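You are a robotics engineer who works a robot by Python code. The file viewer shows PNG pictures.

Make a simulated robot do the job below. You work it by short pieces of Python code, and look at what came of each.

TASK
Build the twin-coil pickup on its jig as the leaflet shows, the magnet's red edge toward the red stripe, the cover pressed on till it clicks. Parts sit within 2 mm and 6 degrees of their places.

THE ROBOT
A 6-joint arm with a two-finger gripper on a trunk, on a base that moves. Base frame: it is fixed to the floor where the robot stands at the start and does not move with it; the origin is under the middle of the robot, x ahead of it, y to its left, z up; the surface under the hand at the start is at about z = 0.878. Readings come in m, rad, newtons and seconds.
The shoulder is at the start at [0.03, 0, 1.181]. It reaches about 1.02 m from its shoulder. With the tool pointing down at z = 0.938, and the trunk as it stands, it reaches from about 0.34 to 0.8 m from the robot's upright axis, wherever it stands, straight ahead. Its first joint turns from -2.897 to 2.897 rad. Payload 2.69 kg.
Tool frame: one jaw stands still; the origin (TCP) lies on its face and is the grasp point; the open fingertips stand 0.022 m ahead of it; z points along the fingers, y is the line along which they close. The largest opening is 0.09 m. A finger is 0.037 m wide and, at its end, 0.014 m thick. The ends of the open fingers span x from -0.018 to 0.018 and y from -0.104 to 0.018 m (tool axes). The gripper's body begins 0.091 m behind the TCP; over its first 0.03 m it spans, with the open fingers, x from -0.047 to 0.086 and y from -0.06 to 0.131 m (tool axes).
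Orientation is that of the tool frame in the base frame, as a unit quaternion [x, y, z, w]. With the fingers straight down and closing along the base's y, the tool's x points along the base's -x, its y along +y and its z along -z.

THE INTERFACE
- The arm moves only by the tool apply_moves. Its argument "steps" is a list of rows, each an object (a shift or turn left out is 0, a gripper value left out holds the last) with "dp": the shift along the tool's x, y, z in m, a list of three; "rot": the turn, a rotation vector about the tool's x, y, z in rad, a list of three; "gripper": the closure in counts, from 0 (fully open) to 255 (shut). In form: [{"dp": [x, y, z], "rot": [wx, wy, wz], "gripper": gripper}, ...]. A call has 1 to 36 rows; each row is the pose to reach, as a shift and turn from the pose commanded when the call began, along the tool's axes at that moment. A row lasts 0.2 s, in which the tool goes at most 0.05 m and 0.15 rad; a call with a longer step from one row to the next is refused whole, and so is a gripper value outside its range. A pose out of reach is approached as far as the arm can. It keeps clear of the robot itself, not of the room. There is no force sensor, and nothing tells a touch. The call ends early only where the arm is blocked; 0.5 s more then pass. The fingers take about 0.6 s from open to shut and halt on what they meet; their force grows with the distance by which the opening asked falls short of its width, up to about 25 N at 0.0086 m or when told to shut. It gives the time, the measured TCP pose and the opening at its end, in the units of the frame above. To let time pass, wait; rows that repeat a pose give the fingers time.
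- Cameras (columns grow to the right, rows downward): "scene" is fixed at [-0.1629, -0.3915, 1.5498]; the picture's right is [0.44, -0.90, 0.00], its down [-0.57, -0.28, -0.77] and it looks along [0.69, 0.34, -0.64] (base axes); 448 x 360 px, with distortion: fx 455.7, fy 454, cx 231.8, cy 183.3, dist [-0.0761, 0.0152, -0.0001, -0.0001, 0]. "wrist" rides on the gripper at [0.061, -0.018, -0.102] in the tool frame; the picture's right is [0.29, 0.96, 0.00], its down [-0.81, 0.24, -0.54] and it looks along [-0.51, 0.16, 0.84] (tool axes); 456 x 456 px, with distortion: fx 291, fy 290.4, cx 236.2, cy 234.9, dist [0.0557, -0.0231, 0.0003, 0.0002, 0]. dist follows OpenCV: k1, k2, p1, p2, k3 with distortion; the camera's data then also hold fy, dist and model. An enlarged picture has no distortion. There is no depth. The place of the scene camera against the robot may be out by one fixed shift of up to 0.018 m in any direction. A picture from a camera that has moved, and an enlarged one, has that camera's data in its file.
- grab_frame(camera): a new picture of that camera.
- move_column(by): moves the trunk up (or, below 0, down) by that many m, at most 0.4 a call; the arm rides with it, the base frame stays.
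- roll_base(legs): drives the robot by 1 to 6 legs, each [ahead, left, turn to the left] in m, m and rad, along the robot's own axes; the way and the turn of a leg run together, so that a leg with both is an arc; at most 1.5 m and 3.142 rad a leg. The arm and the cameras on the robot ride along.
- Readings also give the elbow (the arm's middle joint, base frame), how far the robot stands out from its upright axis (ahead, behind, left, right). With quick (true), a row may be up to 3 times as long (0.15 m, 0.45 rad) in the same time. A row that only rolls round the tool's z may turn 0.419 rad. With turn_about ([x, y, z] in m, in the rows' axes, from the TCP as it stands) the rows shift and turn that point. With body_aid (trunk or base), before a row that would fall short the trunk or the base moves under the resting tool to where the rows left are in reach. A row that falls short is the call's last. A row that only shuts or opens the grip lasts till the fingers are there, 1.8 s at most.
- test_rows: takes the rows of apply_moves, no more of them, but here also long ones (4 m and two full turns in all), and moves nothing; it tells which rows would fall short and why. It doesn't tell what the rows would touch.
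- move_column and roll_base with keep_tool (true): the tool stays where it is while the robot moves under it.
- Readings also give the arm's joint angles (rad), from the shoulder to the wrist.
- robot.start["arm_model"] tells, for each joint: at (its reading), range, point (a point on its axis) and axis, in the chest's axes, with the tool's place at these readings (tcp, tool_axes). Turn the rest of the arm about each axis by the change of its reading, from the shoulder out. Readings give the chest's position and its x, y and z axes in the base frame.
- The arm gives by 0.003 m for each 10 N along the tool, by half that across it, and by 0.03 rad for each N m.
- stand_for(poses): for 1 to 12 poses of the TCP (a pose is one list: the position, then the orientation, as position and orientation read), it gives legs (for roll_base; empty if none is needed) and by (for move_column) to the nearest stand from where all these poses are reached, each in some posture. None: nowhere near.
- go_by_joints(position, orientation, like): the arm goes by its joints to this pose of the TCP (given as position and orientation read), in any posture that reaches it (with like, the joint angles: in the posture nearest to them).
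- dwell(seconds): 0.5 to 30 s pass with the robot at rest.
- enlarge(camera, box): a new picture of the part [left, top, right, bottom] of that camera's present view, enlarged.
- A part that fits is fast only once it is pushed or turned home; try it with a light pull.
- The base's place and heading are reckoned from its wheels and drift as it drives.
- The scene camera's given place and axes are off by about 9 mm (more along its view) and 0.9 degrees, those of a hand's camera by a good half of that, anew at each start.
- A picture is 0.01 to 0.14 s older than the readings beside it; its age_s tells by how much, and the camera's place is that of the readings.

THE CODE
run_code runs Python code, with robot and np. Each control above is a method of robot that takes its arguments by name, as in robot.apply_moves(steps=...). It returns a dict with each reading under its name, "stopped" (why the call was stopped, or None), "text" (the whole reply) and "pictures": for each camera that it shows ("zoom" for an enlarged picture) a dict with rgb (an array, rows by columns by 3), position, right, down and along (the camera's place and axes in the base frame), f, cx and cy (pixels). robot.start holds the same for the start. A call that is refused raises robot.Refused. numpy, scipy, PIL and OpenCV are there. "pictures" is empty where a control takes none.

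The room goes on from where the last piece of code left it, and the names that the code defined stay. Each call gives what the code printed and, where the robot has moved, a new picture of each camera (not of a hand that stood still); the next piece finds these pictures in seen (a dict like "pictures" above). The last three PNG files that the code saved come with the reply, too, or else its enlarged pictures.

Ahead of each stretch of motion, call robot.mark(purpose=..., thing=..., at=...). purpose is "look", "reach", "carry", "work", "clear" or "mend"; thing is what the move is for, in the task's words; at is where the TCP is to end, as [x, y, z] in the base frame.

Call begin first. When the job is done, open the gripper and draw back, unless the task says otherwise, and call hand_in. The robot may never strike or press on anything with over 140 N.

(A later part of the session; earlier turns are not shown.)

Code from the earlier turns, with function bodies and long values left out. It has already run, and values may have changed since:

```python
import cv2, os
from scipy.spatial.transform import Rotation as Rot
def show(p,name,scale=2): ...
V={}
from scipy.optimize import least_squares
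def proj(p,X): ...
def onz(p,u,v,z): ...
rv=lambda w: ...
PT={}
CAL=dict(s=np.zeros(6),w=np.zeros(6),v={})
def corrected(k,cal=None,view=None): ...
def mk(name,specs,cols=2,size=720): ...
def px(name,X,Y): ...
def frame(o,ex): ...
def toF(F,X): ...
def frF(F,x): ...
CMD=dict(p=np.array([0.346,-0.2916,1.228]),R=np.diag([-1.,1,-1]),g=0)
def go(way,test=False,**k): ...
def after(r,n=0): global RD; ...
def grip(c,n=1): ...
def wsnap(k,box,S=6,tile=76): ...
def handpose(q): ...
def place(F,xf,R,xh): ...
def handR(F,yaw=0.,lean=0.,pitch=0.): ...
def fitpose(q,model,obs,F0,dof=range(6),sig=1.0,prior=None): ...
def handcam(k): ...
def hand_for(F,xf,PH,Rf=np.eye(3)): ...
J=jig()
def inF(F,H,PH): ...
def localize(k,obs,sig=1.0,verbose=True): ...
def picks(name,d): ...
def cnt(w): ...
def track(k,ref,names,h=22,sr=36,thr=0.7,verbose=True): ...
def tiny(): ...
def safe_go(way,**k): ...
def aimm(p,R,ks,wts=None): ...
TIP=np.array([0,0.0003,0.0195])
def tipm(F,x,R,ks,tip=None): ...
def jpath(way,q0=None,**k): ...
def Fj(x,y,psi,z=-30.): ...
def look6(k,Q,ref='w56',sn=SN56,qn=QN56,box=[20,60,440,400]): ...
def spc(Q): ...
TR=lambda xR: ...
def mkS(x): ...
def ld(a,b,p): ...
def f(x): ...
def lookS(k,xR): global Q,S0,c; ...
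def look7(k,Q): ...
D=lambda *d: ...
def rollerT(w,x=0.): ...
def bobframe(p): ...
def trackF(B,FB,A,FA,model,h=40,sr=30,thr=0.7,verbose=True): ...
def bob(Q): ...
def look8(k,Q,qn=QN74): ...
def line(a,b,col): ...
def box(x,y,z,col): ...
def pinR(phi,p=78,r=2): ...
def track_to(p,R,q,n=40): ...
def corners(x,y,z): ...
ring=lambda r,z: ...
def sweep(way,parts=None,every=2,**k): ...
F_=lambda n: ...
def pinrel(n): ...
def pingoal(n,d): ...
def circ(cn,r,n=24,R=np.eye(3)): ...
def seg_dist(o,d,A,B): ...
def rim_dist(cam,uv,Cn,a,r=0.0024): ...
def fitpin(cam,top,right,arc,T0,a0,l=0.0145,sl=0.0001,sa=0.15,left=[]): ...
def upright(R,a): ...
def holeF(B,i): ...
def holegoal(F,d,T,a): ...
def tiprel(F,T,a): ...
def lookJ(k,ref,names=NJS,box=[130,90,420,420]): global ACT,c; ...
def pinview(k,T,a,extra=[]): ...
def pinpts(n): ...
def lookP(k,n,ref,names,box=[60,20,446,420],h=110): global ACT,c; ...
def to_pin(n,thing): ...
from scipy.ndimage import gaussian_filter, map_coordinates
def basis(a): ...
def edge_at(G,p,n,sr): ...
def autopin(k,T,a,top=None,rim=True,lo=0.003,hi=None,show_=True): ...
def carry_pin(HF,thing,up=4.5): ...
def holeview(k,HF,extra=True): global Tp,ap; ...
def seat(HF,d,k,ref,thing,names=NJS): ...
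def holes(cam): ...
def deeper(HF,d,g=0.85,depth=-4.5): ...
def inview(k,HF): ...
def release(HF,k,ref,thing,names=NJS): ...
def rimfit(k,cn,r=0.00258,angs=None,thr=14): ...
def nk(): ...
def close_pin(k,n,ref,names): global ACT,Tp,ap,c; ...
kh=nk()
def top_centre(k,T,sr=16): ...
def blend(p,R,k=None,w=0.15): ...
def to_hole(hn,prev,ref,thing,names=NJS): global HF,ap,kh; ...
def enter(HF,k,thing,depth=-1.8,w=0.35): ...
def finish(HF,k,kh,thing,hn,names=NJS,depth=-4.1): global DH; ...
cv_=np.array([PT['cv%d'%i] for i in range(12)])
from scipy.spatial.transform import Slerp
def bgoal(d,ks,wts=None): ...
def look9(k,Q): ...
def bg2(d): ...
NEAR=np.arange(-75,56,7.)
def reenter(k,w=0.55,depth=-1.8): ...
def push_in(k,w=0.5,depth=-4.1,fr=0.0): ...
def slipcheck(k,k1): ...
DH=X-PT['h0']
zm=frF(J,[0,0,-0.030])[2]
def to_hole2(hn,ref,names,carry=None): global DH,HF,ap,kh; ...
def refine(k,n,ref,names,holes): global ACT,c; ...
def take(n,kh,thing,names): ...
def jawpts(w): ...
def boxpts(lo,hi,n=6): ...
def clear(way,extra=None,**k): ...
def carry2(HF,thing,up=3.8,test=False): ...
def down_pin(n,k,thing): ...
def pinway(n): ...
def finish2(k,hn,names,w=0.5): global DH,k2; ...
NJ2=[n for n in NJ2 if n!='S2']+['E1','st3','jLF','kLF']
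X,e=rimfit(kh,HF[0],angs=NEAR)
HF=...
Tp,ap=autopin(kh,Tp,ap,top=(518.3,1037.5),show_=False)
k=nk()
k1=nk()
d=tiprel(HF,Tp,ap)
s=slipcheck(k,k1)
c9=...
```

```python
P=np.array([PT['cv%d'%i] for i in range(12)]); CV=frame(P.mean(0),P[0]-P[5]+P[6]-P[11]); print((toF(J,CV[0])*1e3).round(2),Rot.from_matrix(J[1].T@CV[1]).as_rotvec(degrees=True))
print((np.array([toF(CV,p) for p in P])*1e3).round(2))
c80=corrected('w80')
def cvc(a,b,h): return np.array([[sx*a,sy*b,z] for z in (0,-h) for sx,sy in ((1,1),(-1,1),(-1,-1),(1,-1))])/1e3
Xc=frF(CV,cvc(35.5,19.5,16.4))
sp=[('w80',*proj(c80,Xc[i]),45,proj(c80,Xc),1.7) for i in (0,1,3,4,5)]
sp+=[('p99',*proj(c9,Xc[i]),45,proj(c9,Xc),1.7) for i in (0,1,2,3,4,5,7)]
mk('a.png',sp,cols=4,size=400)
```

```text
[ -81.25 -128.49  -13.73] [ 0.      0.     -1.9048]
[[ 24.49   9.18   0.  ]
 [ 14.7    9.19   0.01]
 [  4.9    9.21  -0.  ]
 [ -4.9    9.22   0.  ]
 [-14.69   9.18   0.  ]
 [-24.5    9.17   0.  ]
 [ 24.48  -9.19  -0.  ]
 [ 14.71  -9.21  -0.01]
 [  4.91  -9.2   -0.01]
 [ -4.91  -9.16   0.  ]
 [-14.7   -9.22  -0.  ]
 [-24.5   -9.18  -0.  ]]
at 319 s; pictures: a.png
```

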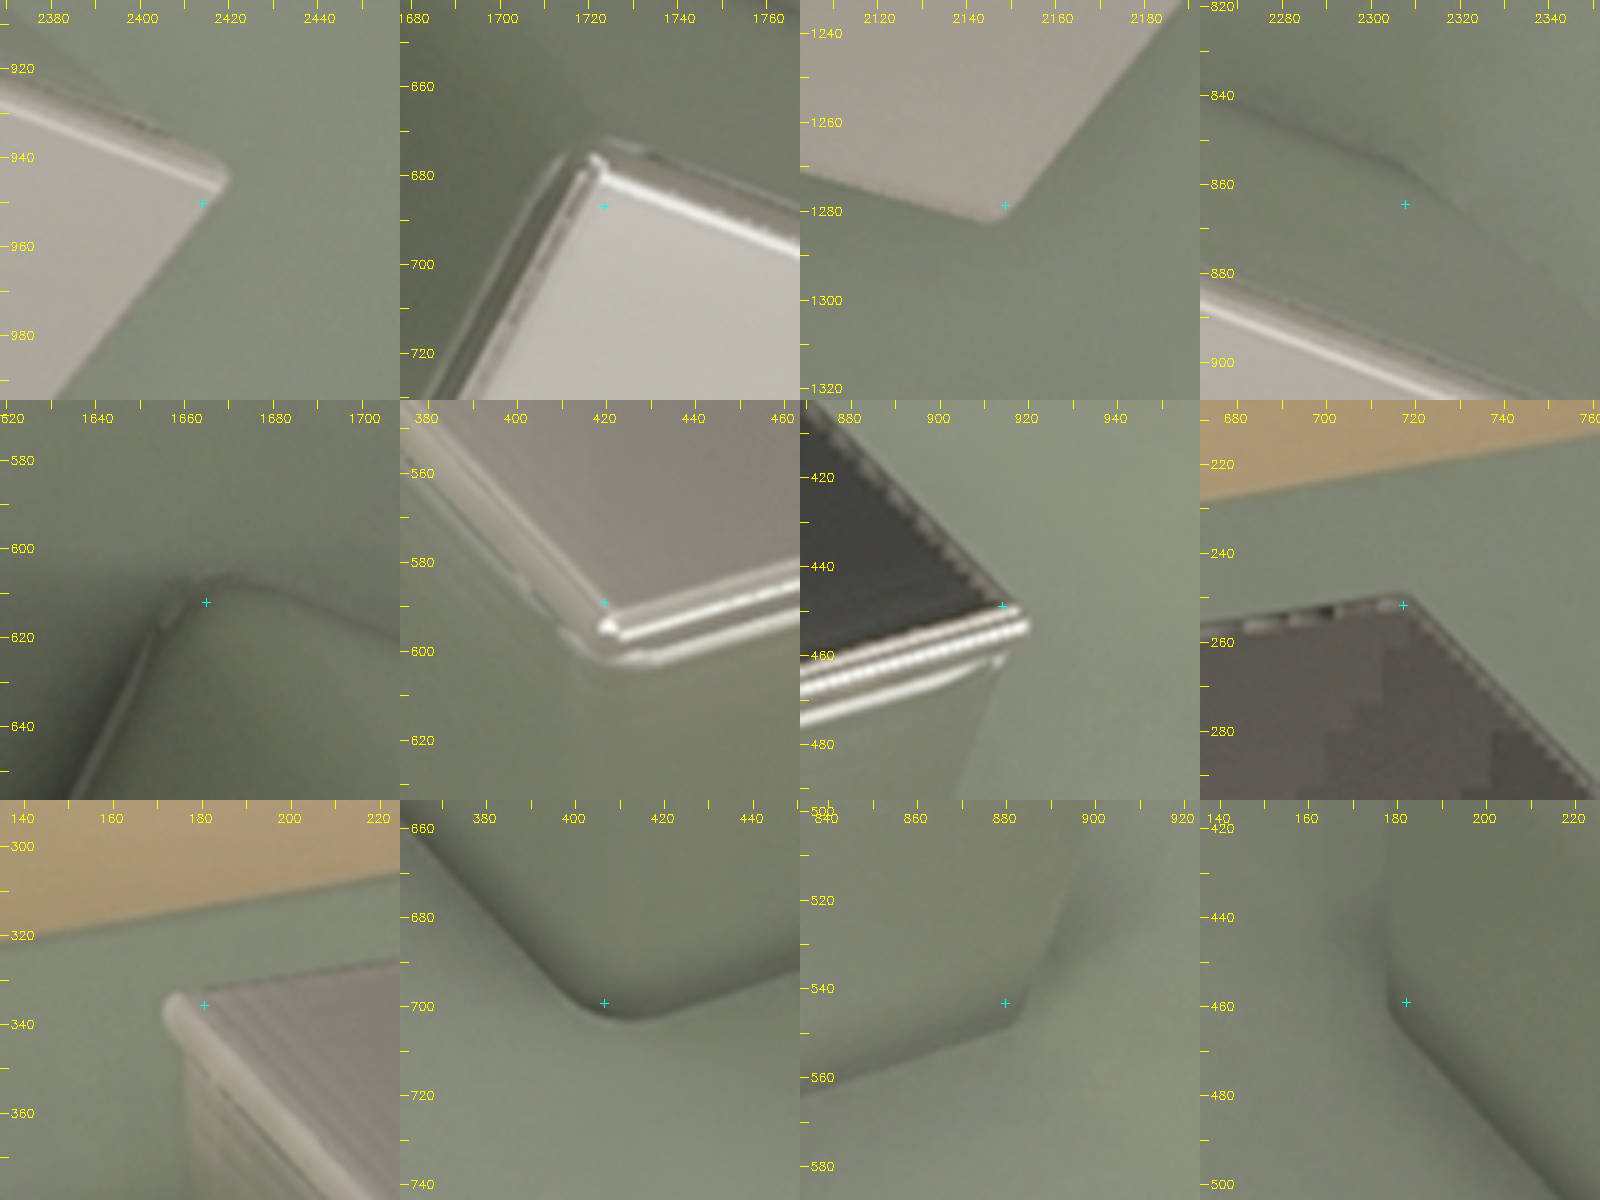

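```python
def m_(x,y,z):
    k_,u=px('a.png',x,y); return (toF(CV,onz(corrected(k_),*u,CV[0][2]+z/1e3))*1e3).round(2)
zb=(zm-CV[0][2])*1e3; print(zb)
print('bottom near',m_(330,608,zb),m_(390,634,zb),m_(1250,108,zb),m_(1380,158,zb),m_(700,1003,zb),m_(790,975,zb),m_(850,1075,zb))
print('bottom right',m_(90,760,zb),m_(130,680,zb))
print('bottom left',m_(430,856,zb),m_(530,962,zb),m_(1480,1110,zb))
print('top far',m_(850,186,0),m_(950,213,0),m_(1250,620,0),m_(1350,601,0),m_(250,982,0),m_(380,960,0))
print('top left',m_(100,350,0),m_(180,246,0),m_(1050,160,0),m_(1150,45,0))
print('top right',m_(900,485,0),m_(980,565,0),m_(1480,665,0))
print('top near (bright line)',m_(700,213,0),m_(100,140,0),m_(700,618,0))
```

```text
-16.267512475436007
bottom near [-33.28  20.24 -16.27] [-31.96  20.21 -16.27] [ 30.38  20.2  -16.27] [ 34.05  20.23 -16.27] [ 33.58  20.46 -16.27] [ 31.15  20.51 -16.27] [-28.28  20.29 -16.27]
bottom right [-36.21  16.08 -16.27] [-36.21  17.71 -16.27]
bottom left [ 36.32  14.01 -16.27] [ 36.29  17.81 -16.27] [ 36.14 -15.53 -16.27]
top far [ 31.56 -20.09   0.  ] [ 34.38 -20.07   0.  ] [-30.1  -19.84   0.  ] [-33.9  -19.97   0.  ] [ 34.1 -20.    0. ] [ 30.95 -20.06   0.  ]
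top left [35.85 16.08  0.  ] [35.76 18.56  0.  ] [ 35.72 -18.1    0.  ] [ 35.88 -14.66   0.  ]
top right [-36.08  14.38   0.  ] [-36.08  17.9    0.  ] [-36.05 -16.67   0.  ]
top near (bright line) [-33.87  19.95   0.  ] [32.34 19.94  0.  ] [33.87 20.66  0.  ]
at 319 s; pictures: none, as the robot has not moved
```

```python
RC=handR(CV); cand=[]
for k_ in V:
    if V[k_].get('cam')=='wrist' and 'cmd' in V[k_] and k_ in CAL['v']:
        H=handpose(corrected(k_)); c_=V[k_]['cmd']; a_=np.degrees(Rot.from_matrix(H[1]@RC.T).magnitude())
        if a_<25: cand.append(k_); print(k_,round(a_),((H[0]-c_[0])*1e3).round(1),(Rot.from_matrix(H[1]@c_[1].T).as_rotvec()*1e3).round(1),(toF(J,H[0])*1e3).round())
```

```text
w1 2 [-0.2  3.  -1.1] [-2.3  4.1 -4.8] [-188.    8.   59.]
w2 4 [-1.6  2.5 -2. ] [ 0.3 -0.3 -2.3] [-188.   12.   -9.]
w5 4 [-2.6  2.7 -0.5] [1.5 4.7 0. ] [-8. 20. 27.]
w6 3 [-1.7  3.1  0.7] [-0.7 -1.4 -6.6] [-7. 17. 21.]
w7 4 [-1.2  2.9 -1.1] [-1.5  1.8 -5.2] [-7. 17. 16.]
w8 4 [-1.5  1.7 -1.1] [ 0.8  4.7 -2.5] [-8. 17. 12.]
w49 18 [-1.3  2.7 -2.3] [-1.6  5.  -1.2] [ 82. -83.   4.]
w50 16 [-1.8  3.   0.4] [  0.7 -10.7   2. ] [ 71. -47.  -2.]
at 319 s; pictures: none, as the robot has not moved
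```

```python
CK=['w2','w5','w6','w7','w8']
ph,Rh=tipm(CV,[0,23.0,8],RC,CK)
sl=Slerp([0,1],Rot.from_matrix([CMD['R'],Rh])); print('angle',Rot.from_matrix(Rh@CMD['R'].T).magnitude())
P0=CMD['p'].copy(); up=P0+[0,0,0.012]; over=ph+[0,0,0.022]
m1=up+0.25*(over-up); m1[2]=up[2]+0.012; m2=up+0.75*(over-up); m2[2]=up[2]+0.002
way=[(up,None,None,0.008),(m1,sl(0.3).as_matrix(),cnt(0.025),0.03),(m2,sl(0.8).as_matrix(),cnt(0.050),0.03),(over,Rh,None,0.02),(ph,Rh,None,0.01)]
q=jpath(way); sweep(way); clear(way); go(way,test=True); tiny()
```

```text
angle 1.4143973050183896
16 min [-0.08  0.66  1.66 -1.51  0.67 -1.62] max [ 0.5   0.9   2.1   0.    1.25 -0.35] end [ 0.5   0.8   1.66  0.    0.68 -1.62] largest step [0.06 0.06 0.08 0.21 0.1  0.17]
0 fixed [-38, -15, 20] moving [18, -85, 6] body [86, -14, 37] blob [16, 115, 44] cam [64, -13, 108] wrist [153, 95, 52]
2 fixed [-38, -16, 29] moving [17, -88, 19] body [85, -19, 55] blob [19, 112, 58] cam [58, -19, 125] wrist [103, 58, 75]
4 fixed [-42, -31, 35] moving [4, -109, 35] body [70, -50, 90] blob [20, 88, 83] cam [27, -48, 150] wrist [91, 24, 116]
6 fixed [-46, -48, 34] moving [-10, -131, 42] body [47, -81, 113] blob [16, 62, 100] cam [-9, -74, 162] wrist [70, -10, 147]
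8 fixed [-54, -48, 31] moving [-44, -69, 42] body [-1, -28, 126] blob [-4, 80, 114] cam [-56, -59, 162] wrist [38, -44, 170]
10 fixed [-58, -68, 27] moving [-53, -91, 39] body [-27, -56, 133] blob [-15, 51, 126] cam [-93, -81, 153] wrist [-2, -78, 184]
12 fixed [-100, -90, 16] moving [-100, -113, 27] body [-106, -83, 126] blob [-125, 24, 126] cam [-168, -101, 130] wrist [-100, -76, 180]
14 fixed [-100, -90, 1] moving [-100, -113, 12] body [-106, -83, 111] blob [-125, 24, 111] cam [-168, -101, 115] wrist [-100, -76, 165]
15 fixed [-100, -90, -5] moving [-100, -113, 7] body [-106, -83, 106] blob [-125, 24, 105] cam [-168, -101, 109] wrist [-100, -76, 160]
jaw [9, 14, 19, 27, 35, 41, 48, 55, 63, 73, 83, 97, 98, 94, 90, 88]
fixed [8, 13, 18, 23, 27, 29, 30, 34, 40, 47, 57, 71, 75, 70, 65, 62]
body [40, 44, 53, 66, 78, 88, 97, 104, 110, 116, 122, 128, 129, 122, 117, 112]
box [34, 36, 42, 52, 63, 74, 84, 93, 101, 110, 119, 128, 130, 124, 118, 113]
wrist [86, 90, 99, 106, 113, 122, 131, 141, 151, 160, 168, 173, 174, 166, 159, 153]
16 every row is in reach
at 319 s; pictures: scene, wrist, z.png
```

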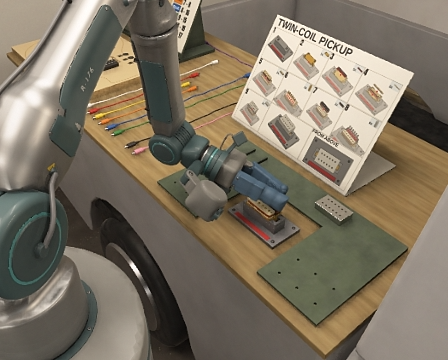

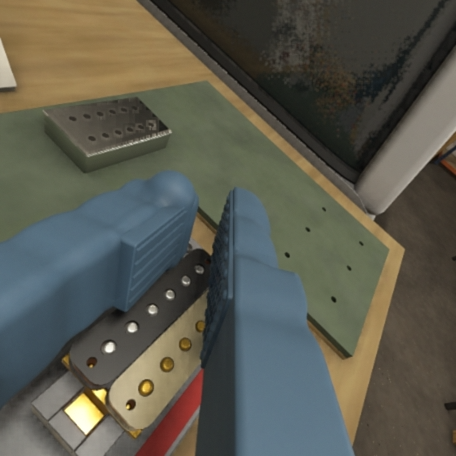

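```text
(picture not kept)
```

```python
robot.mark(purpose='reach',thing='cover',at=[float(x) for x in ph]); go(way)
wsnap('w90',[0,0,456,420]); c=corrected('w90')
im=V['w90']['rgb'].copy()
for n in ['cv%d'%i for i in range(12)]+['m5','m6','m4','st1','st2','jRN','jRF','h0','h7','hc0','hc7']:
    u=proj(c,PT[n]).round().astype(int); cv2.circle(im,(int(u[0]),int(u[1])),8,(0,255,255),2)
show(im,'a.png',0.5)
```

```text
rows 16 t 323.8 stopped None pos [0.5466, -0.2797, 0.933] pos-cmd mm [ 1.2  1.1 -0.9] rot mrad [-2.1  5.3  3.6] width 0.0488
at 324 s; pictures: scene, wrist, a.png
```

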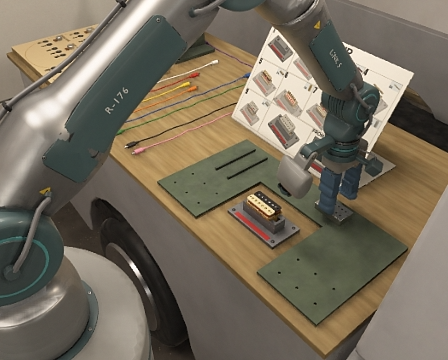

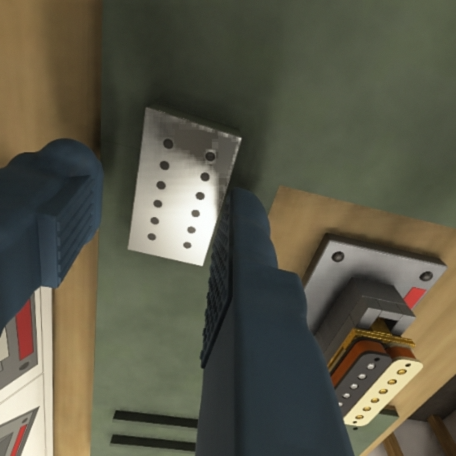

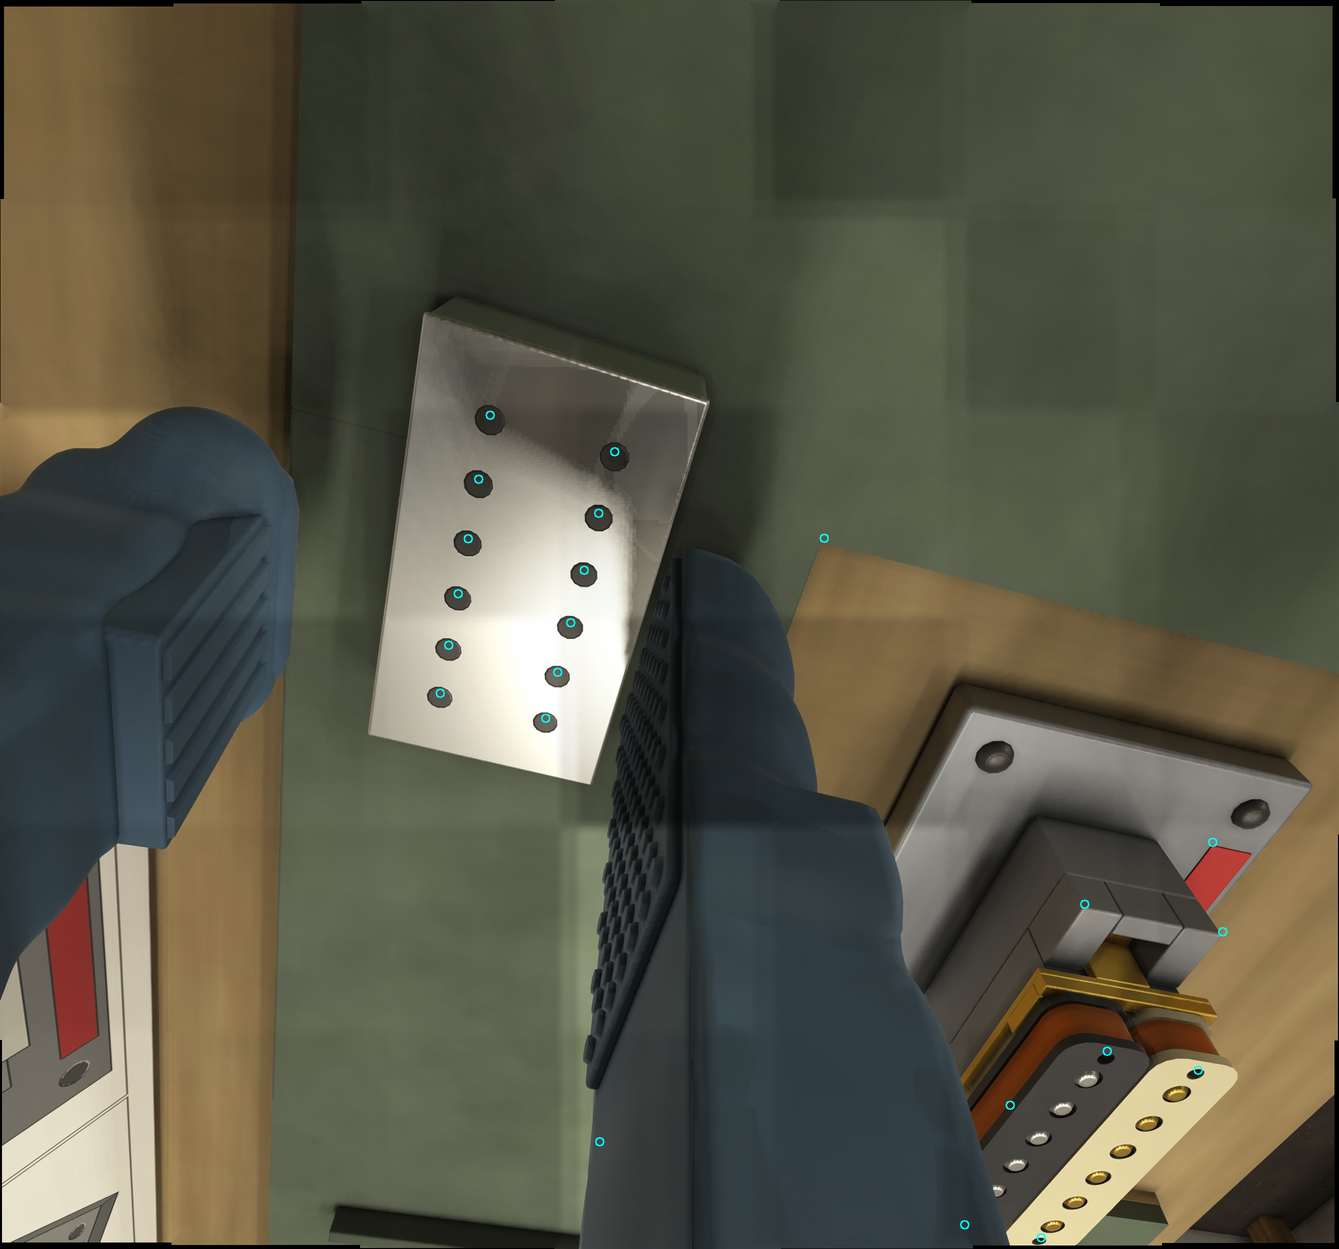

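```python
def dots(k,F,cam=None,r=0.00215):
    "centres of the cover's dots in view k, near where pose F of the cover puts them"
    cam=cam or corrected(k); G=gaussian_filter(V[k]['rgb'].astype(float),(1,1,0)); out={}
    for n,X in MC.items():
        cn=X.copy(); ok=True
        for lo,hi in ((0.4,1.7),(0.7,1.35),(0.8,1.25)):
            E=[]
            for t in np.linspace(0,2*np.pi,24,endpoint=False):
                Y=cn+np.outer(np.linspace(hi,lo,70)*r,[np.cos(t),np.sin(t),0]); P_=proj(cam,frF(F,Y))
                s=map_coordinates(G.mean(2),[P_[:,1],P_[:,0]],order=1); g=-np.gradient(s); E.append(Y[g.argmax()])
            E=np.array(E); s=least_squares(lambda x:(np.linalg.norm(E[:,:2]-cn[:2]-x[:2]/1e3,axis=1)-r-x[2]/1e3)*1e4,[0,0,0],loss='cauchy'); cn[:2]+=s.x[:2]/1e3
        if np.median(np.abs(s.fun))<0.5 and abs(s.x[2])<0.25: out[n]=proj(cam,frF(F,cn))
    return out
MC={'cv%d'%i:np.array([0.0245-0.0098*(i%6),0.0092*(1 if i<6 else -1),0.]) for i in range(12)}
ob=dots('w90',CV); ACT=localize('w90',ob); c=corrected('w90')
print('tip',(toF(CV,frF(ACT,TIP))*1e3).round(2),'roller',(toF(CV,frF(ACT,rollerT(RD['gripper_width'])))*1e3).round(2),Rot.from_matrix(ACT[1]@RC.T).as_rotvec(degrees=True).round(2))
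wsnap('w90b',[290,280,456,456]); CAL['v']['w90b']=CAL['v']['w90']; show(V['w90b'],'a.png',1.2)
```

```text
loc [-0.15 -0.6  -0.44 -0.03  0.08  0.68] res {'cv0': 0.1, 'cv1': 0.2, 'cv2': 0.3, 'cv3': 0.4, 'cv4': 0.2, 'cv5': 0.5, 'cv6': 0.2, 'cv7': 0.3, 'cv8': 0.3, 'cv9': 0.4, 'cv10': 0.4, 'cv11': 0.3}
w90 hand-cmd mm [ 0.77  2.04 -2.24] mrad [0.  7.4 0.9]
tip [ 0.59 20.61  6.57] roller [  0.85 -35.24  17.41] [-0.    0.31  0.24]
at 324 s; pictures: a.png
```

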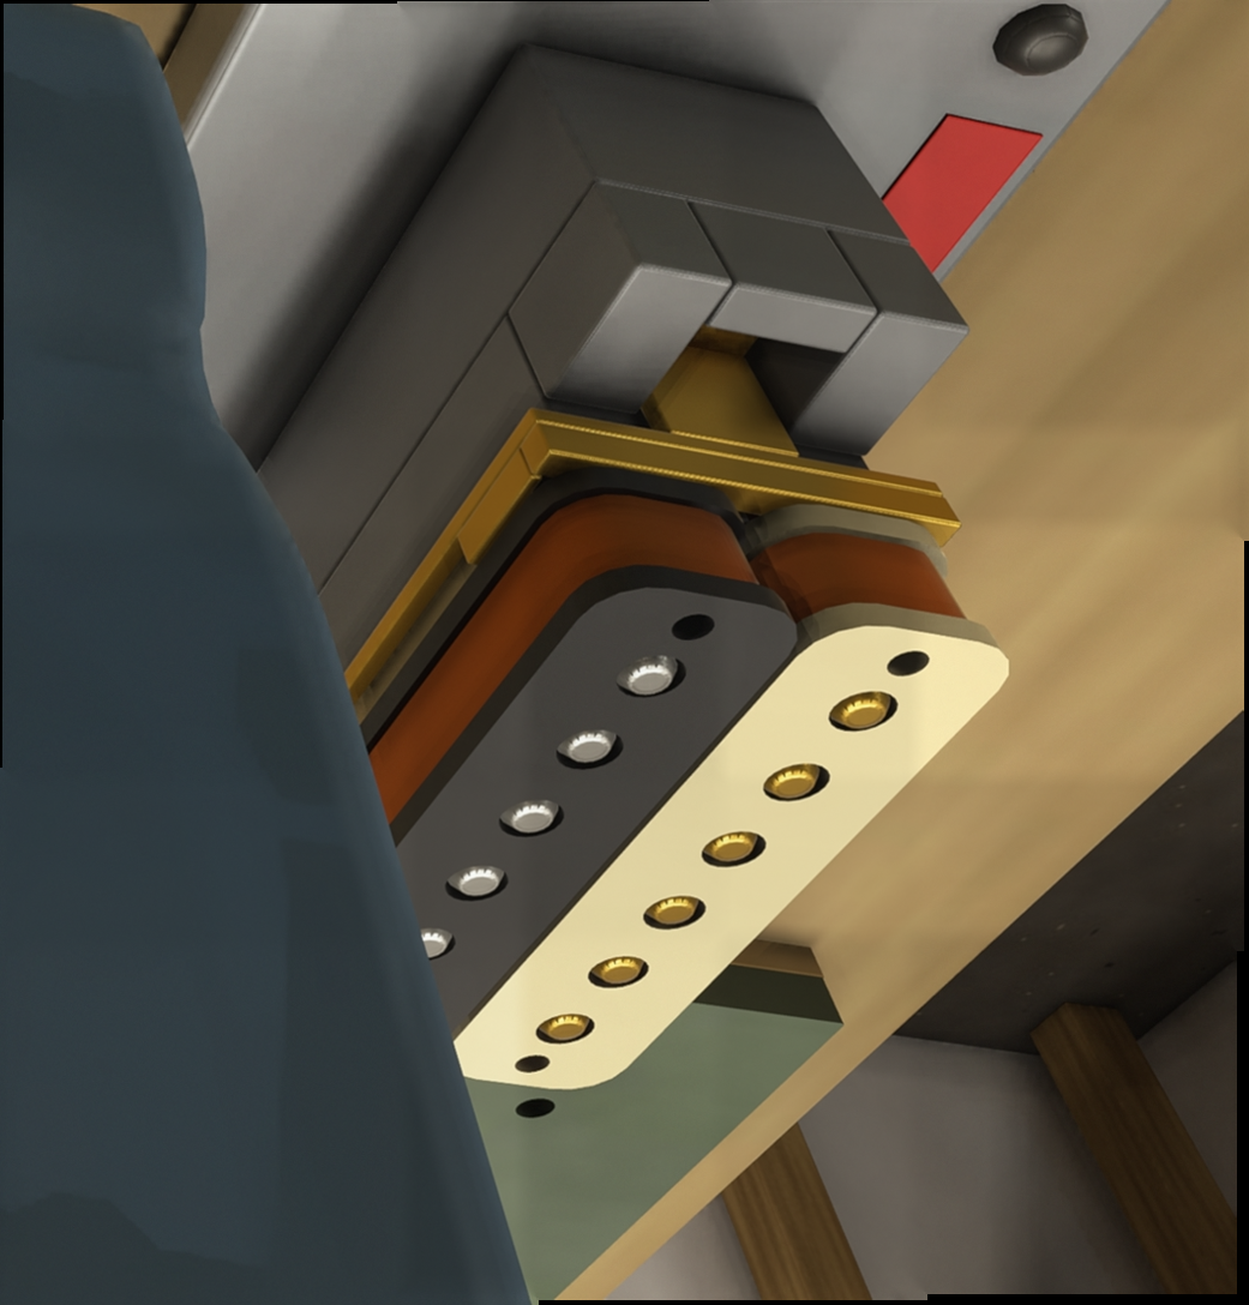

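```python
def cvg(x,k,w): return aimm(place(CV,np.array(x)/1e3,RC,TIP),RC,CK+[k],[(1-w)/5]*5+[w])
way=[(*cvg([0,22.6,2.5],'w90',0.55),None,0.003),(*cvg([0,21.7,-13.6],'w90',0.4),None,0.006)]
robot.mark(purpose='reach',thing='cover',at=[float(x) for x in way[-1][0]]); go(way)
wsnap('w91',[60,40,456,420]); c=corrected('w91')
ob=track('w91','w90',list(MC),h=26,verbose=False); ACT=localize('w91',ob); c=corrected('w91')
ob=dots('w91',CV); ACT=localize('w91',ob); c=corrected('w91')
print('tip',(toF(CV,frF(ACT,TIP))*1e3).round(2),'roller',(toF(CV,frF(ACT,rollerT(0.04)))*1e3).round(2),Rot.from_matrix(ACT[1]@RC.T).as_rotvec(degrees=True).round(2))
mk('a.png',[('w91',*proj(c,CV[0]),700,proj(c,cv_),1.3)],cols=1,size=900)
```

```text
rows 5 t 325.1 stopped None pos [0.5461, -0.28, 0.9125] pos-cmd mm [ 0.5  1.1 -0.4] rot mrad [5.6 2.8 5.3] width 0.0488
loc [ 0.51 -0.45  2.12  0.37 -0.3   0.3 ] res {'cv0': 0.1, 'cv1': 0.1, 'cv2': 0.1, 'cv3': 0.1, 'cv4': 0.2, 'cv5': 0.4, 'cv6': 0.2, 'cv7': 0.2, 'cv8': 0.0, 'cv9': 0.2, 'cv10': 0.3, 'cv11': 0.2}
w91 hand-cmd mm [ 0.18  2.14 -1.  ] mrad [5.  3.5 1.9]
loc [ 0.5  -0.46  2.13  0.43 -0.42  0.26] res {'cv0': 0.2, 'cv1': 0.2, 'cv2': 0.3, 'cv3': 0.3, 'cv4': 0.1, 'cv5': 0.5, 'cv6': 0.2, 'cv7': 0.3, 'cv8': 0.1, 'cv9': 0.4, 'cv10': 0.4, 'cv11': 0.4}
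w91 hand-cmd mm [ 0.17  2.13 -0.99] mrad [5.1 3.4 1.9]
tip [  0.29  20.82 -13.21] roller [  0.4  -26.19  -2.68] [ 0.29 -0.04  0.2 ]
at 325 s; pictures: scene, wrist, a.png
```

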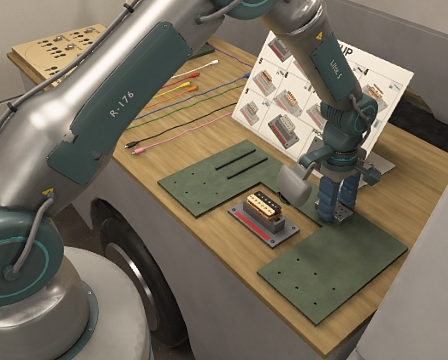

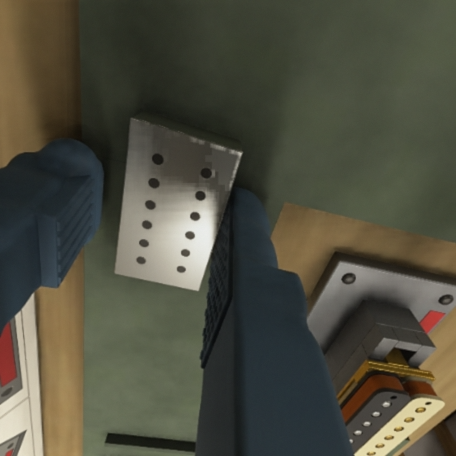

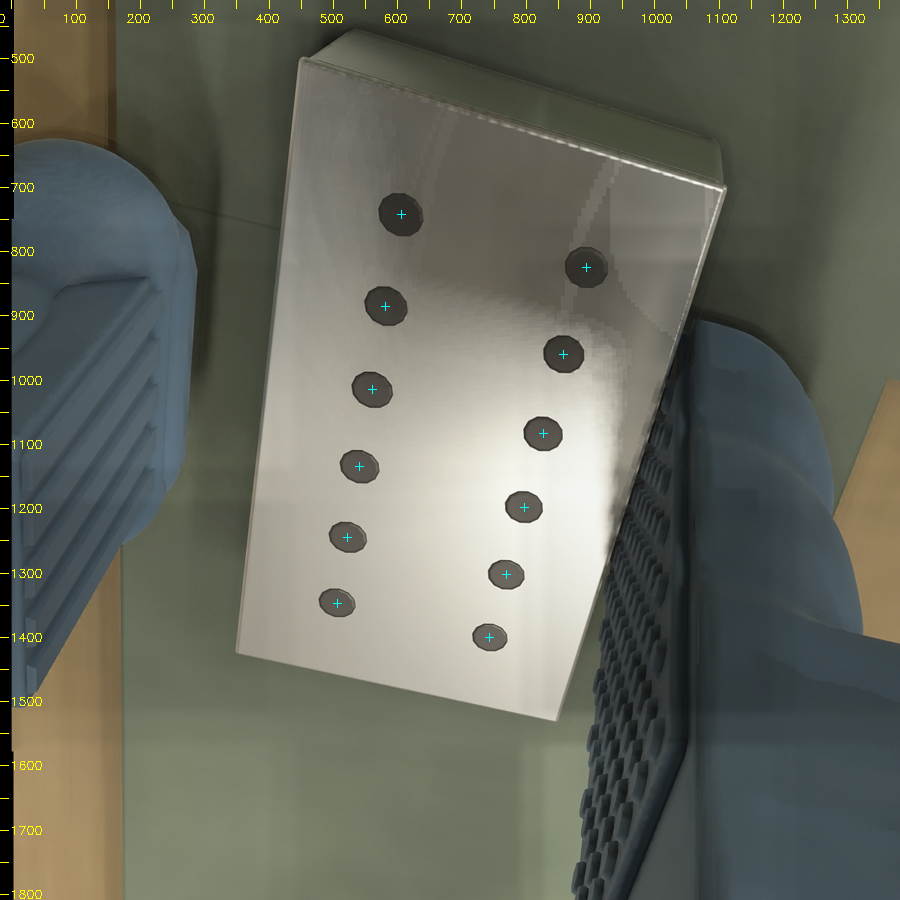

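```python
grip(cnt(0.031))
wsnap('w92',[60,40,456,420])
ob=track('w92','w91',['m5','jRF','jRN','st2','kRF','kRN'],verbose=True); ACT=localize('w92',ob); c=corrected('w92')
PH0=(toF(ACT,CV[0]+CV[1]@[0,0.0008,0]),ACT[1].T@CV[1])
obs=trackF(handcam('w92'),PH0,corrected('w91'),CV,MC,h=30,sr=30,verbose=False); PH=fitpose(handcam('w92'),MC,obs,PH0,prior=[.002,.002,.002,.03,.03,.03])
obs=dots('w92',PH,handcam('w92')); PH=fitpose(handcam('w92'),MC,obs,PH,prior=[.002,.002,.002,.03,.03,.03]); print(len(obs))
inF(CV,ACT,PH); print(PH[0]*1e3,Rot.from_matrix(np.diag([-1.,1,-1])@PH[1]).as_rotvec(degrees=True))
mk('a.png',[('w92',*proj(handcam('w92'),PH[0]),700,proj(handcam('w92'),frF(PH,np.r_[np.array(list(MC.values())),cvc(36.1,20.1,16.3)])),1.3)],cols=1,size=900)
```

```text
rows 1 t 325.7 stopped None pos [0.5466, -0.2798, 0.9122] pos-cmd mm [ 1.   1.3 -0.7] rot mrad [-1.2 -1.4  5.3] width 0.0395
ncc {'m5': 0.95, 'jRF': 0.99, 'jRN': 0.99, 'st2': 0.98, 'kRF': 0.99, 'kRN': 0.99}
loc [ 0.08  0.59 -0.36 -0.3   0.25  0.18] res {'m5': 0.1, 'jRF': 0.1, 'jRN': 0.2, 'st2': 0.4, 'kRF': 0.3, 'kRN': 0.2}
w92 hand-cmd mm [ 0.82  2.28 -2.61] mrad [-1.5  0.1  2.4]
fit rms px 0.05 delta [ 0.21 -0.8   0.16 -0.8  -0.12  3.78]
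fit rms px 0.11 delta [ 0.06 -0.01 -0.09  1.07 -0.5  -0.01]
12
part at mm [ 0.27 -0.01  0.07] deg [ 0.02 -0.03  0.22]
[  0.4264 -19.9538   4.681 ] [ 0.2593 -0.0144 -0.0182]
at 326 s; pictures: scene, wrist, a.png
```

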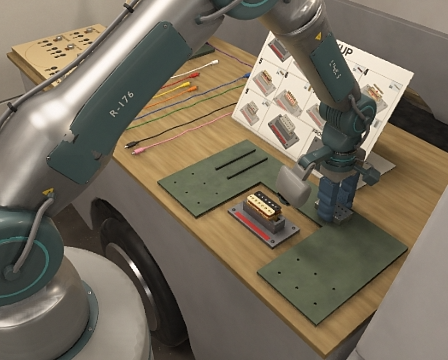

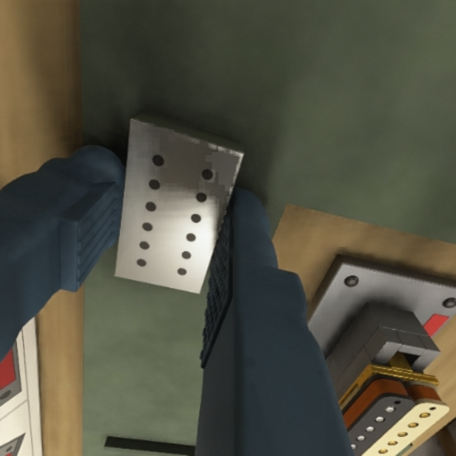

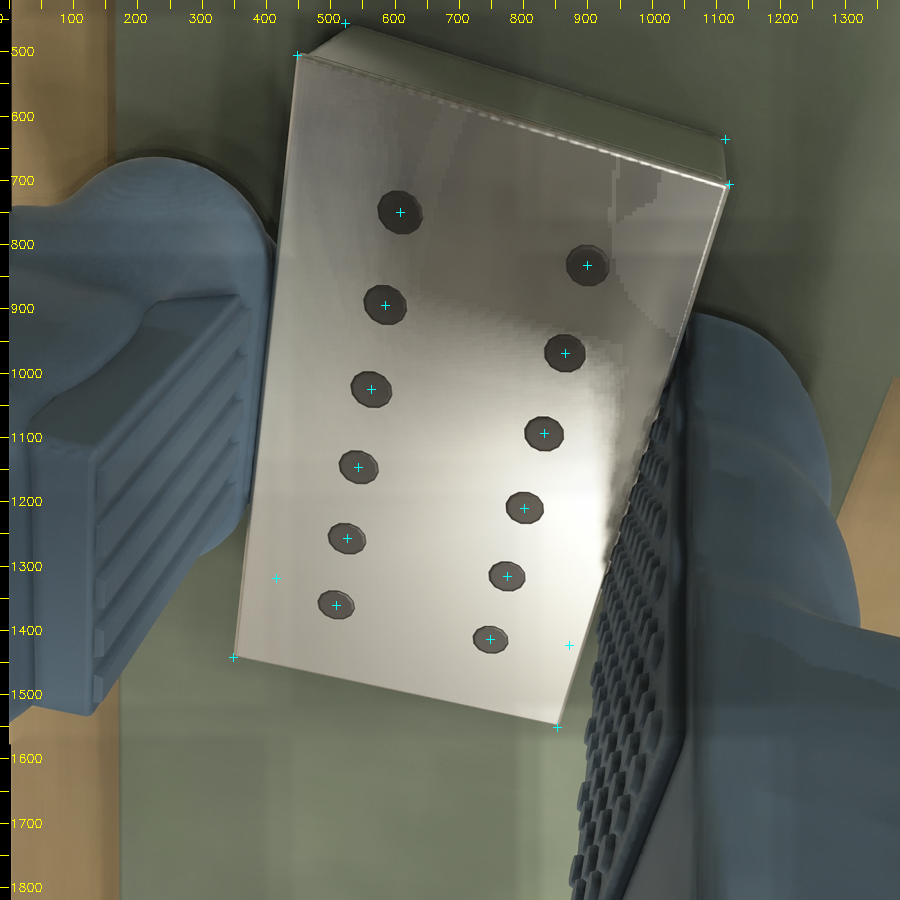

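```python
for k_,items in (('p99',[('h0',0.00155),('hc0',0.00155),('hc1',0.00258),('hc2',0.00258),('hc3',0.00258)]),('w90b',[('h7',0.00155),('hc7',0.00155),('hc0',0.00155),('hc6',0.00258),('hc3',0.00258),('hc1',0.00258)])):
    for n,r in items:
        X0=PT[n]+J[1]@[0.0006,0.0001,0]; X0[2]=frF(J,[0,0,0.0155])[2]
        X,e=rimfit(k_,X0,r=r); print(k_,n,(toF(J,X)*1e3).round(2),round(e,3))
cb=corrected('w90b')
print('plate corners',[(toF(J,onz(cb,u/1.2,v/1.2,frF(J,[0,0,0.00405])[2]))*1e3).round(2).tolist() for u,v in ((549,449),(961,523))])
mk('a.png',[('p99',*proj(c9,frF(J,[0.034,-0.018,0.004])),90,proj(c9,[frF(J,[0.035,-0.0183,0.004])]),1.5),('p99',*proj(c9,frF(J,[0.034,0.018,0.004])),90,proj(c9,[frF(J,[0.035,0.0187,0.004])]),1.5)],cols=2,size=540)
```

```text
p99 h0 [31.93 -9.3  15.5 ] 0.035
p99 hc0 [31.95  9.4  15.5 ] 0.028
p99 hc1 [25.63  9.43 15.5 ] 0.046
p99 hc2 [15.8   9.49 15.5 ] 0.041
p99 hc3 [ 5.97  9.55 15.5 ] 0.042
w90b h7 [-29.61  -8.92  15.5 ] 0.048
w90b hc7 [-29.62   9.59  15.5 ] 0.039
w90b hc0 [32.11  9.2  15.5 ] 0.041
w90b hc6 [-23.3    9.54  15.5 ] 0.02
w90b hc3 [ 6.16  9.38 15.5 ] 0.031
w90b hc1 [25.8   9.24 15.5 ] 0.035
plate corners [[-33.59, -18.45, 4.05], [-33.61, 18.53, 4.05]]
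at 326 s; pictures: a.png
```

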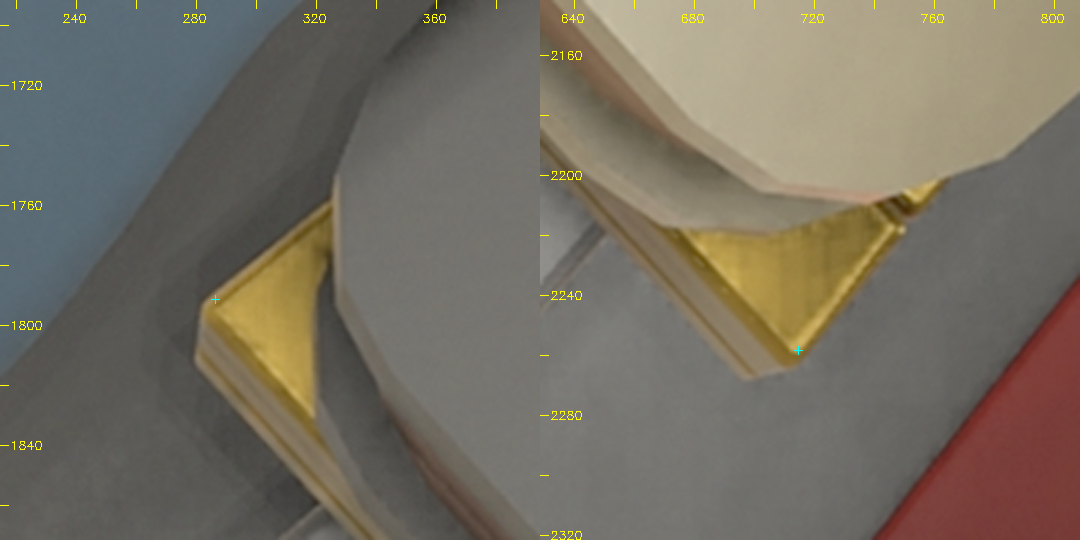

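```python
A=Fj(1.05,0.15,-0.2,0.)
def cgoal(d,ks,wts=None,rot=(0,0,0)): return aimm(*hand_for(A,np.array(d)/1e3,PH,rv(np.radians(rot))),ks,wts)
CK=['w5','w6','w7','w8','w91','w92']
pc,Rc=cgoal([0,0,36.0],CK); P0=CMD['p'].copy(); D=(pc-P0)*[1,1,0]
a_=P0+[0,0,0.012]; b_=P0+0.1*D; b_[2]=pc[2]-0.012; m_=P0+0.45*D; m_[2]=pc[2]+0.009; n_=P0+0.93*D; n_[2]=pc[2]+0.006
way=[(a_,None,None,0.008),(b_,None,None,0.022),(m_,Rc,None,0.03),(n_,Rc,None,0.025),(pc,Rc,None,0.006)]
cp=frF(PH,boxpts([-36.2,-20.2,-16.3],[36.2,20.2,0],9)); clear(way,extra={'cover':cp})
robot.mark(purpose='carry',thing='cover',at=[float(x) for x in pc]); safe_go(way)
wsnap('w93',[40,0,456,420]); c=corrected('w93')
LM=['jRN','jRF','kRN','kRF','st2','st3','m5','m2','m6','m1','E0','E3']
im=V['w93']['rgb'].copy()
for n in LM:
    u=proj(c,PT[n]).round().astype(int); cv2.circle(im,(int(u[0]),int(u[1])),10,(0,255,255),2)
show(im,'a.png',0.5)
```

```text
jaw [82, 83, 85, 84, 68, 49, 32, 24, 22, 20, 18, 16]
fixed [54, 56, 59, 60, 41, 28, 25, 24, 23, 21, 19, 17]
body [98, 102, 110, 118, 123, 125, 124, 123, 122, 120, 118, 116]
box [100, 104, 111, 120, 124, 125, 124, 123, 122, 120, 118, 116]
wrist [136, 141, 152, 167, 178, 184, 183, 182, 181, 179, 177, 175]
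cover [70, 70, 70, 66, 53, 32, 14, 12, 10, 8, 6, 4]
rows 12 t 328.5 stopped None pos [0.4646, -0.1536, 0.9613] pos-cmd mm [1.4 0.8 0.4] rot mrad [ 0.9 -2.1 -3.2] width 0.0395
at 329 s; pictures: scene, wrist, a.png
```

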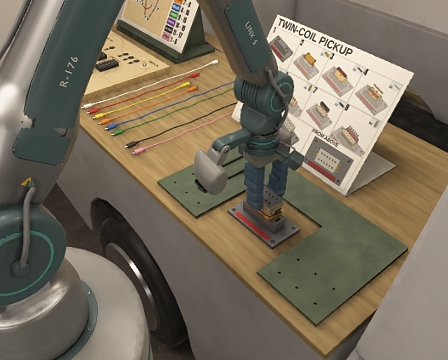

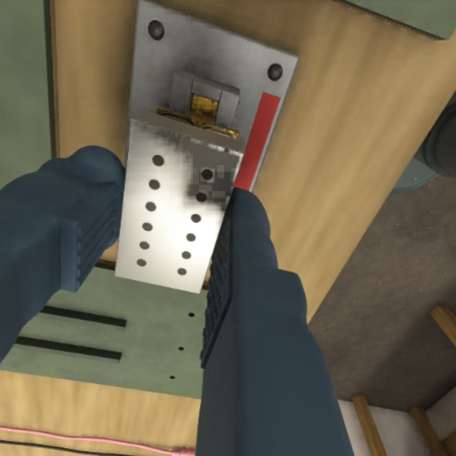

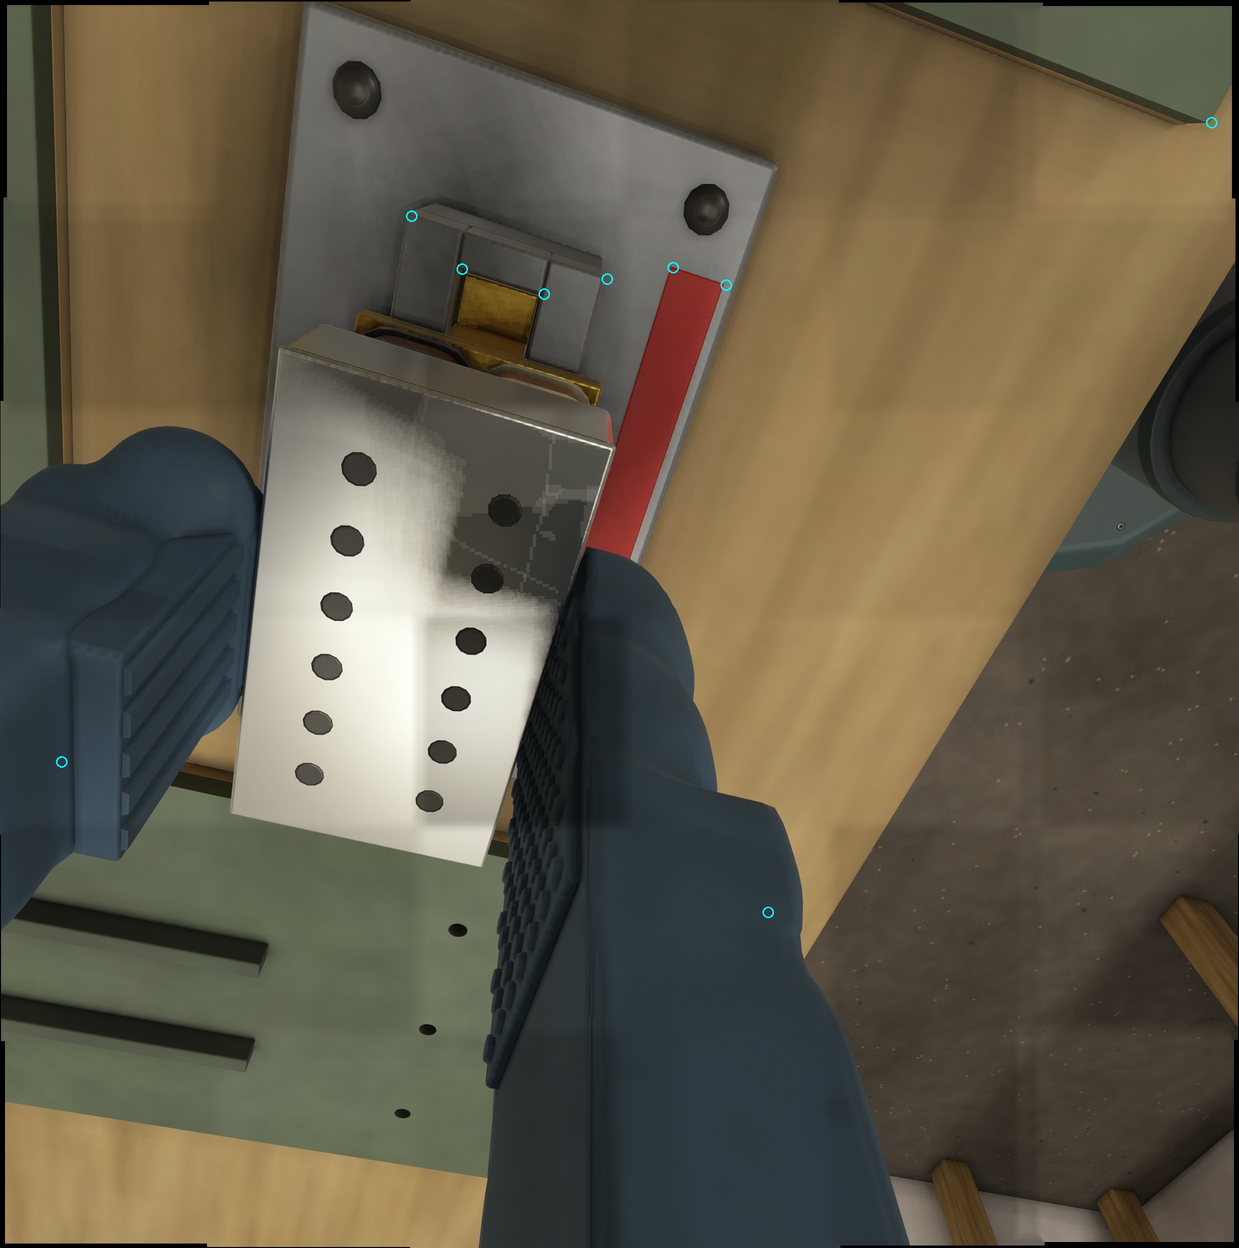

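```python
for i in range(3): PT['F%d'%i]=np.r_[PT['B%d'%i][:2],zm]
PT['qF']=frF(J,[-0.0336,-0.01845,0.00405]); PT['qN']=frF(J,[-0.0336,0.01853,0.00405])
names=['jRF','jRN','kRF','kRN','st2','st3','m2','F0','F1','F2','qF','qN']
mk('a.png',[('w93',*proj(c,PT[n]),45,proj(c,[PT[n]]),2.0) for n in names],cols=4,size=360)
```

```text
at 329 s; pictures: a.png
```

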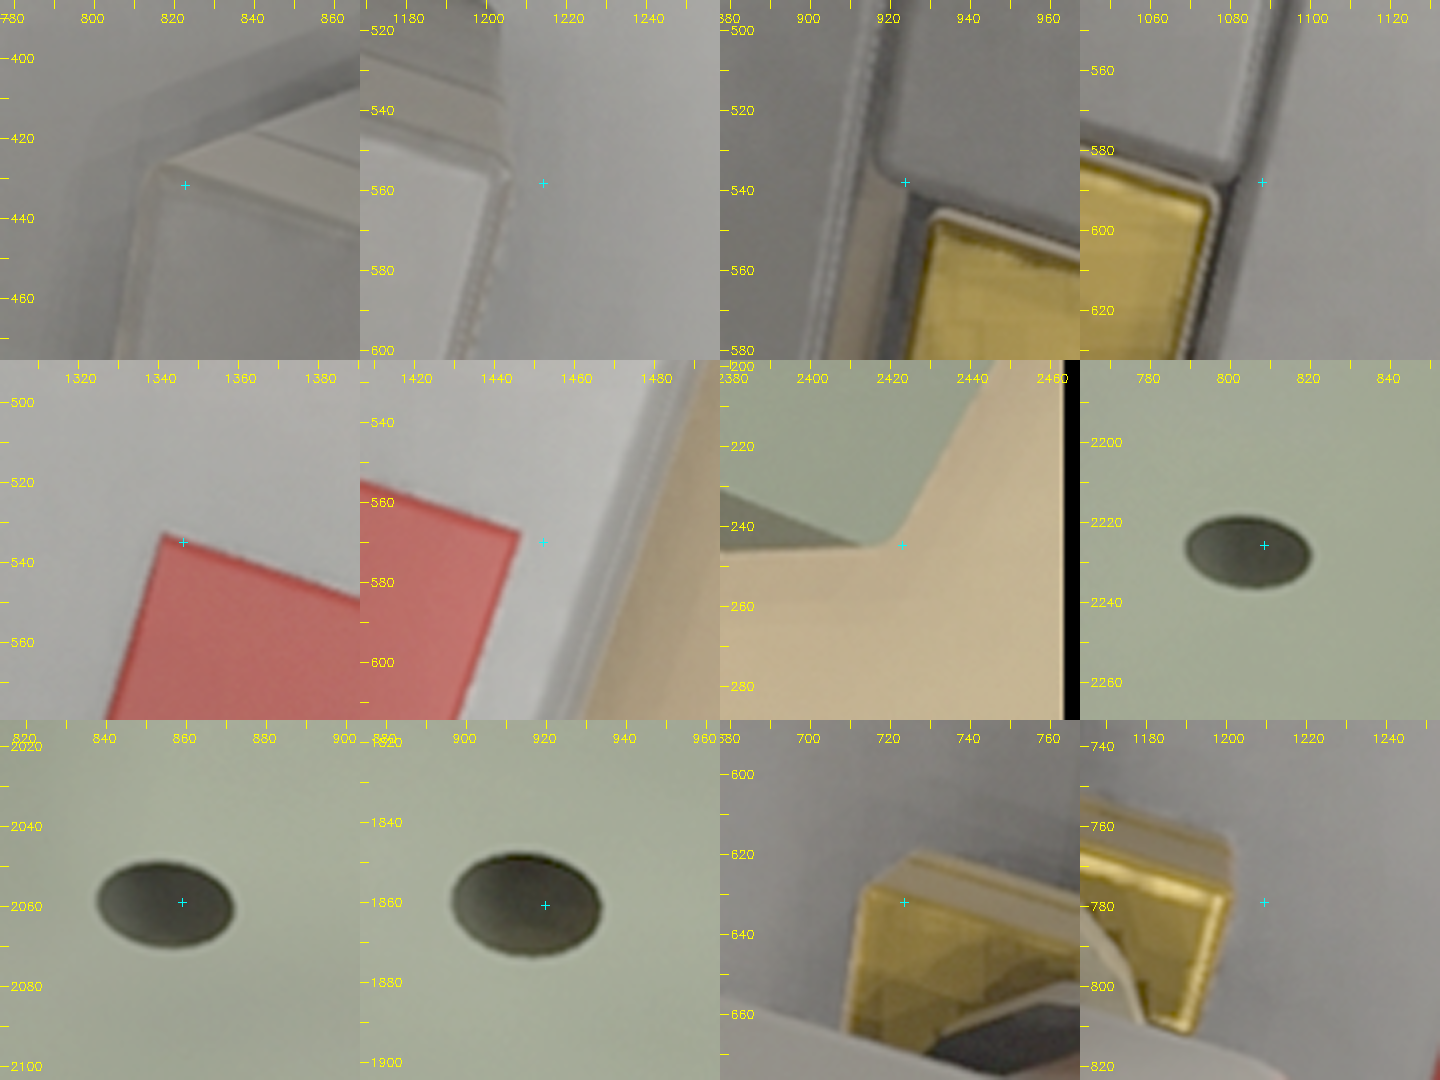

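```python
ob=picks('a.png',dict(jRF=(152,168),jRN=(510,174),kRF=(874,173),kRN=(1233,180),st2=(162,532),st3=(522,531),m2=(887,547),F0=(1248,552),F1=(165,905),F2=(527,905),qF=(865,887),qN=(1233,891)))
ACT=localize('w93',ob); c=corrected('w93')
obs=dots('w93',PH,handcam('w93')); PH1=fitpose(handcam('w93'),MC,obs,PH,prior=[.002,.002,.002,.03,.03,.03]); print(len(obs))
def cov(P=None):
    P=P or PH; inF(A,ACT,P); Sx=(frF(ACT,P[0]),ACT[1]@P[1]); print('bottom corners z',[round(float(toF(A,frF(Sx,x))[2]*1e3),2) for x in cvc(36.2,20.2,16.3)[4:]])
cov(); cov(PH1)
```

```text
loc [-0.62  0.33 -0.17 -1.3  -1.39  0.59] res {'jRF': 1.1, 'jRN': 0.9, 'kRF': 0.6, 'kRN': 2.1, 'st2': 0.9, 'st3': 1.2, 'm2': 2.0, 'F0': 0.9, 'F1': 0.4, 'F2': 0.6, 'qF': 1.4, 'qN': 0.5}
w93 hand-cmd mm [-0.07  2.86 -1.5 ] mrad [ 0.  -1.3 -5.3]
fit rms px 0.11 delta [-0.05 -0.01  0.06  0.27  1.86 -0.14]
12
part at mm [ 0.7 -0.7 35.5] deg [-0.2  -0.05 -0.21]
bottom corners z [19.16, 19.1, 19.24, 19.3]
part at mm [ 0.65 -0.71 35.56] deg [-0.18  0.05 -0.22]
bottom corners z [19.16, 19.23, 19.36, 19.29]
at 329 s; pictures: none, as the robot has not moved
```

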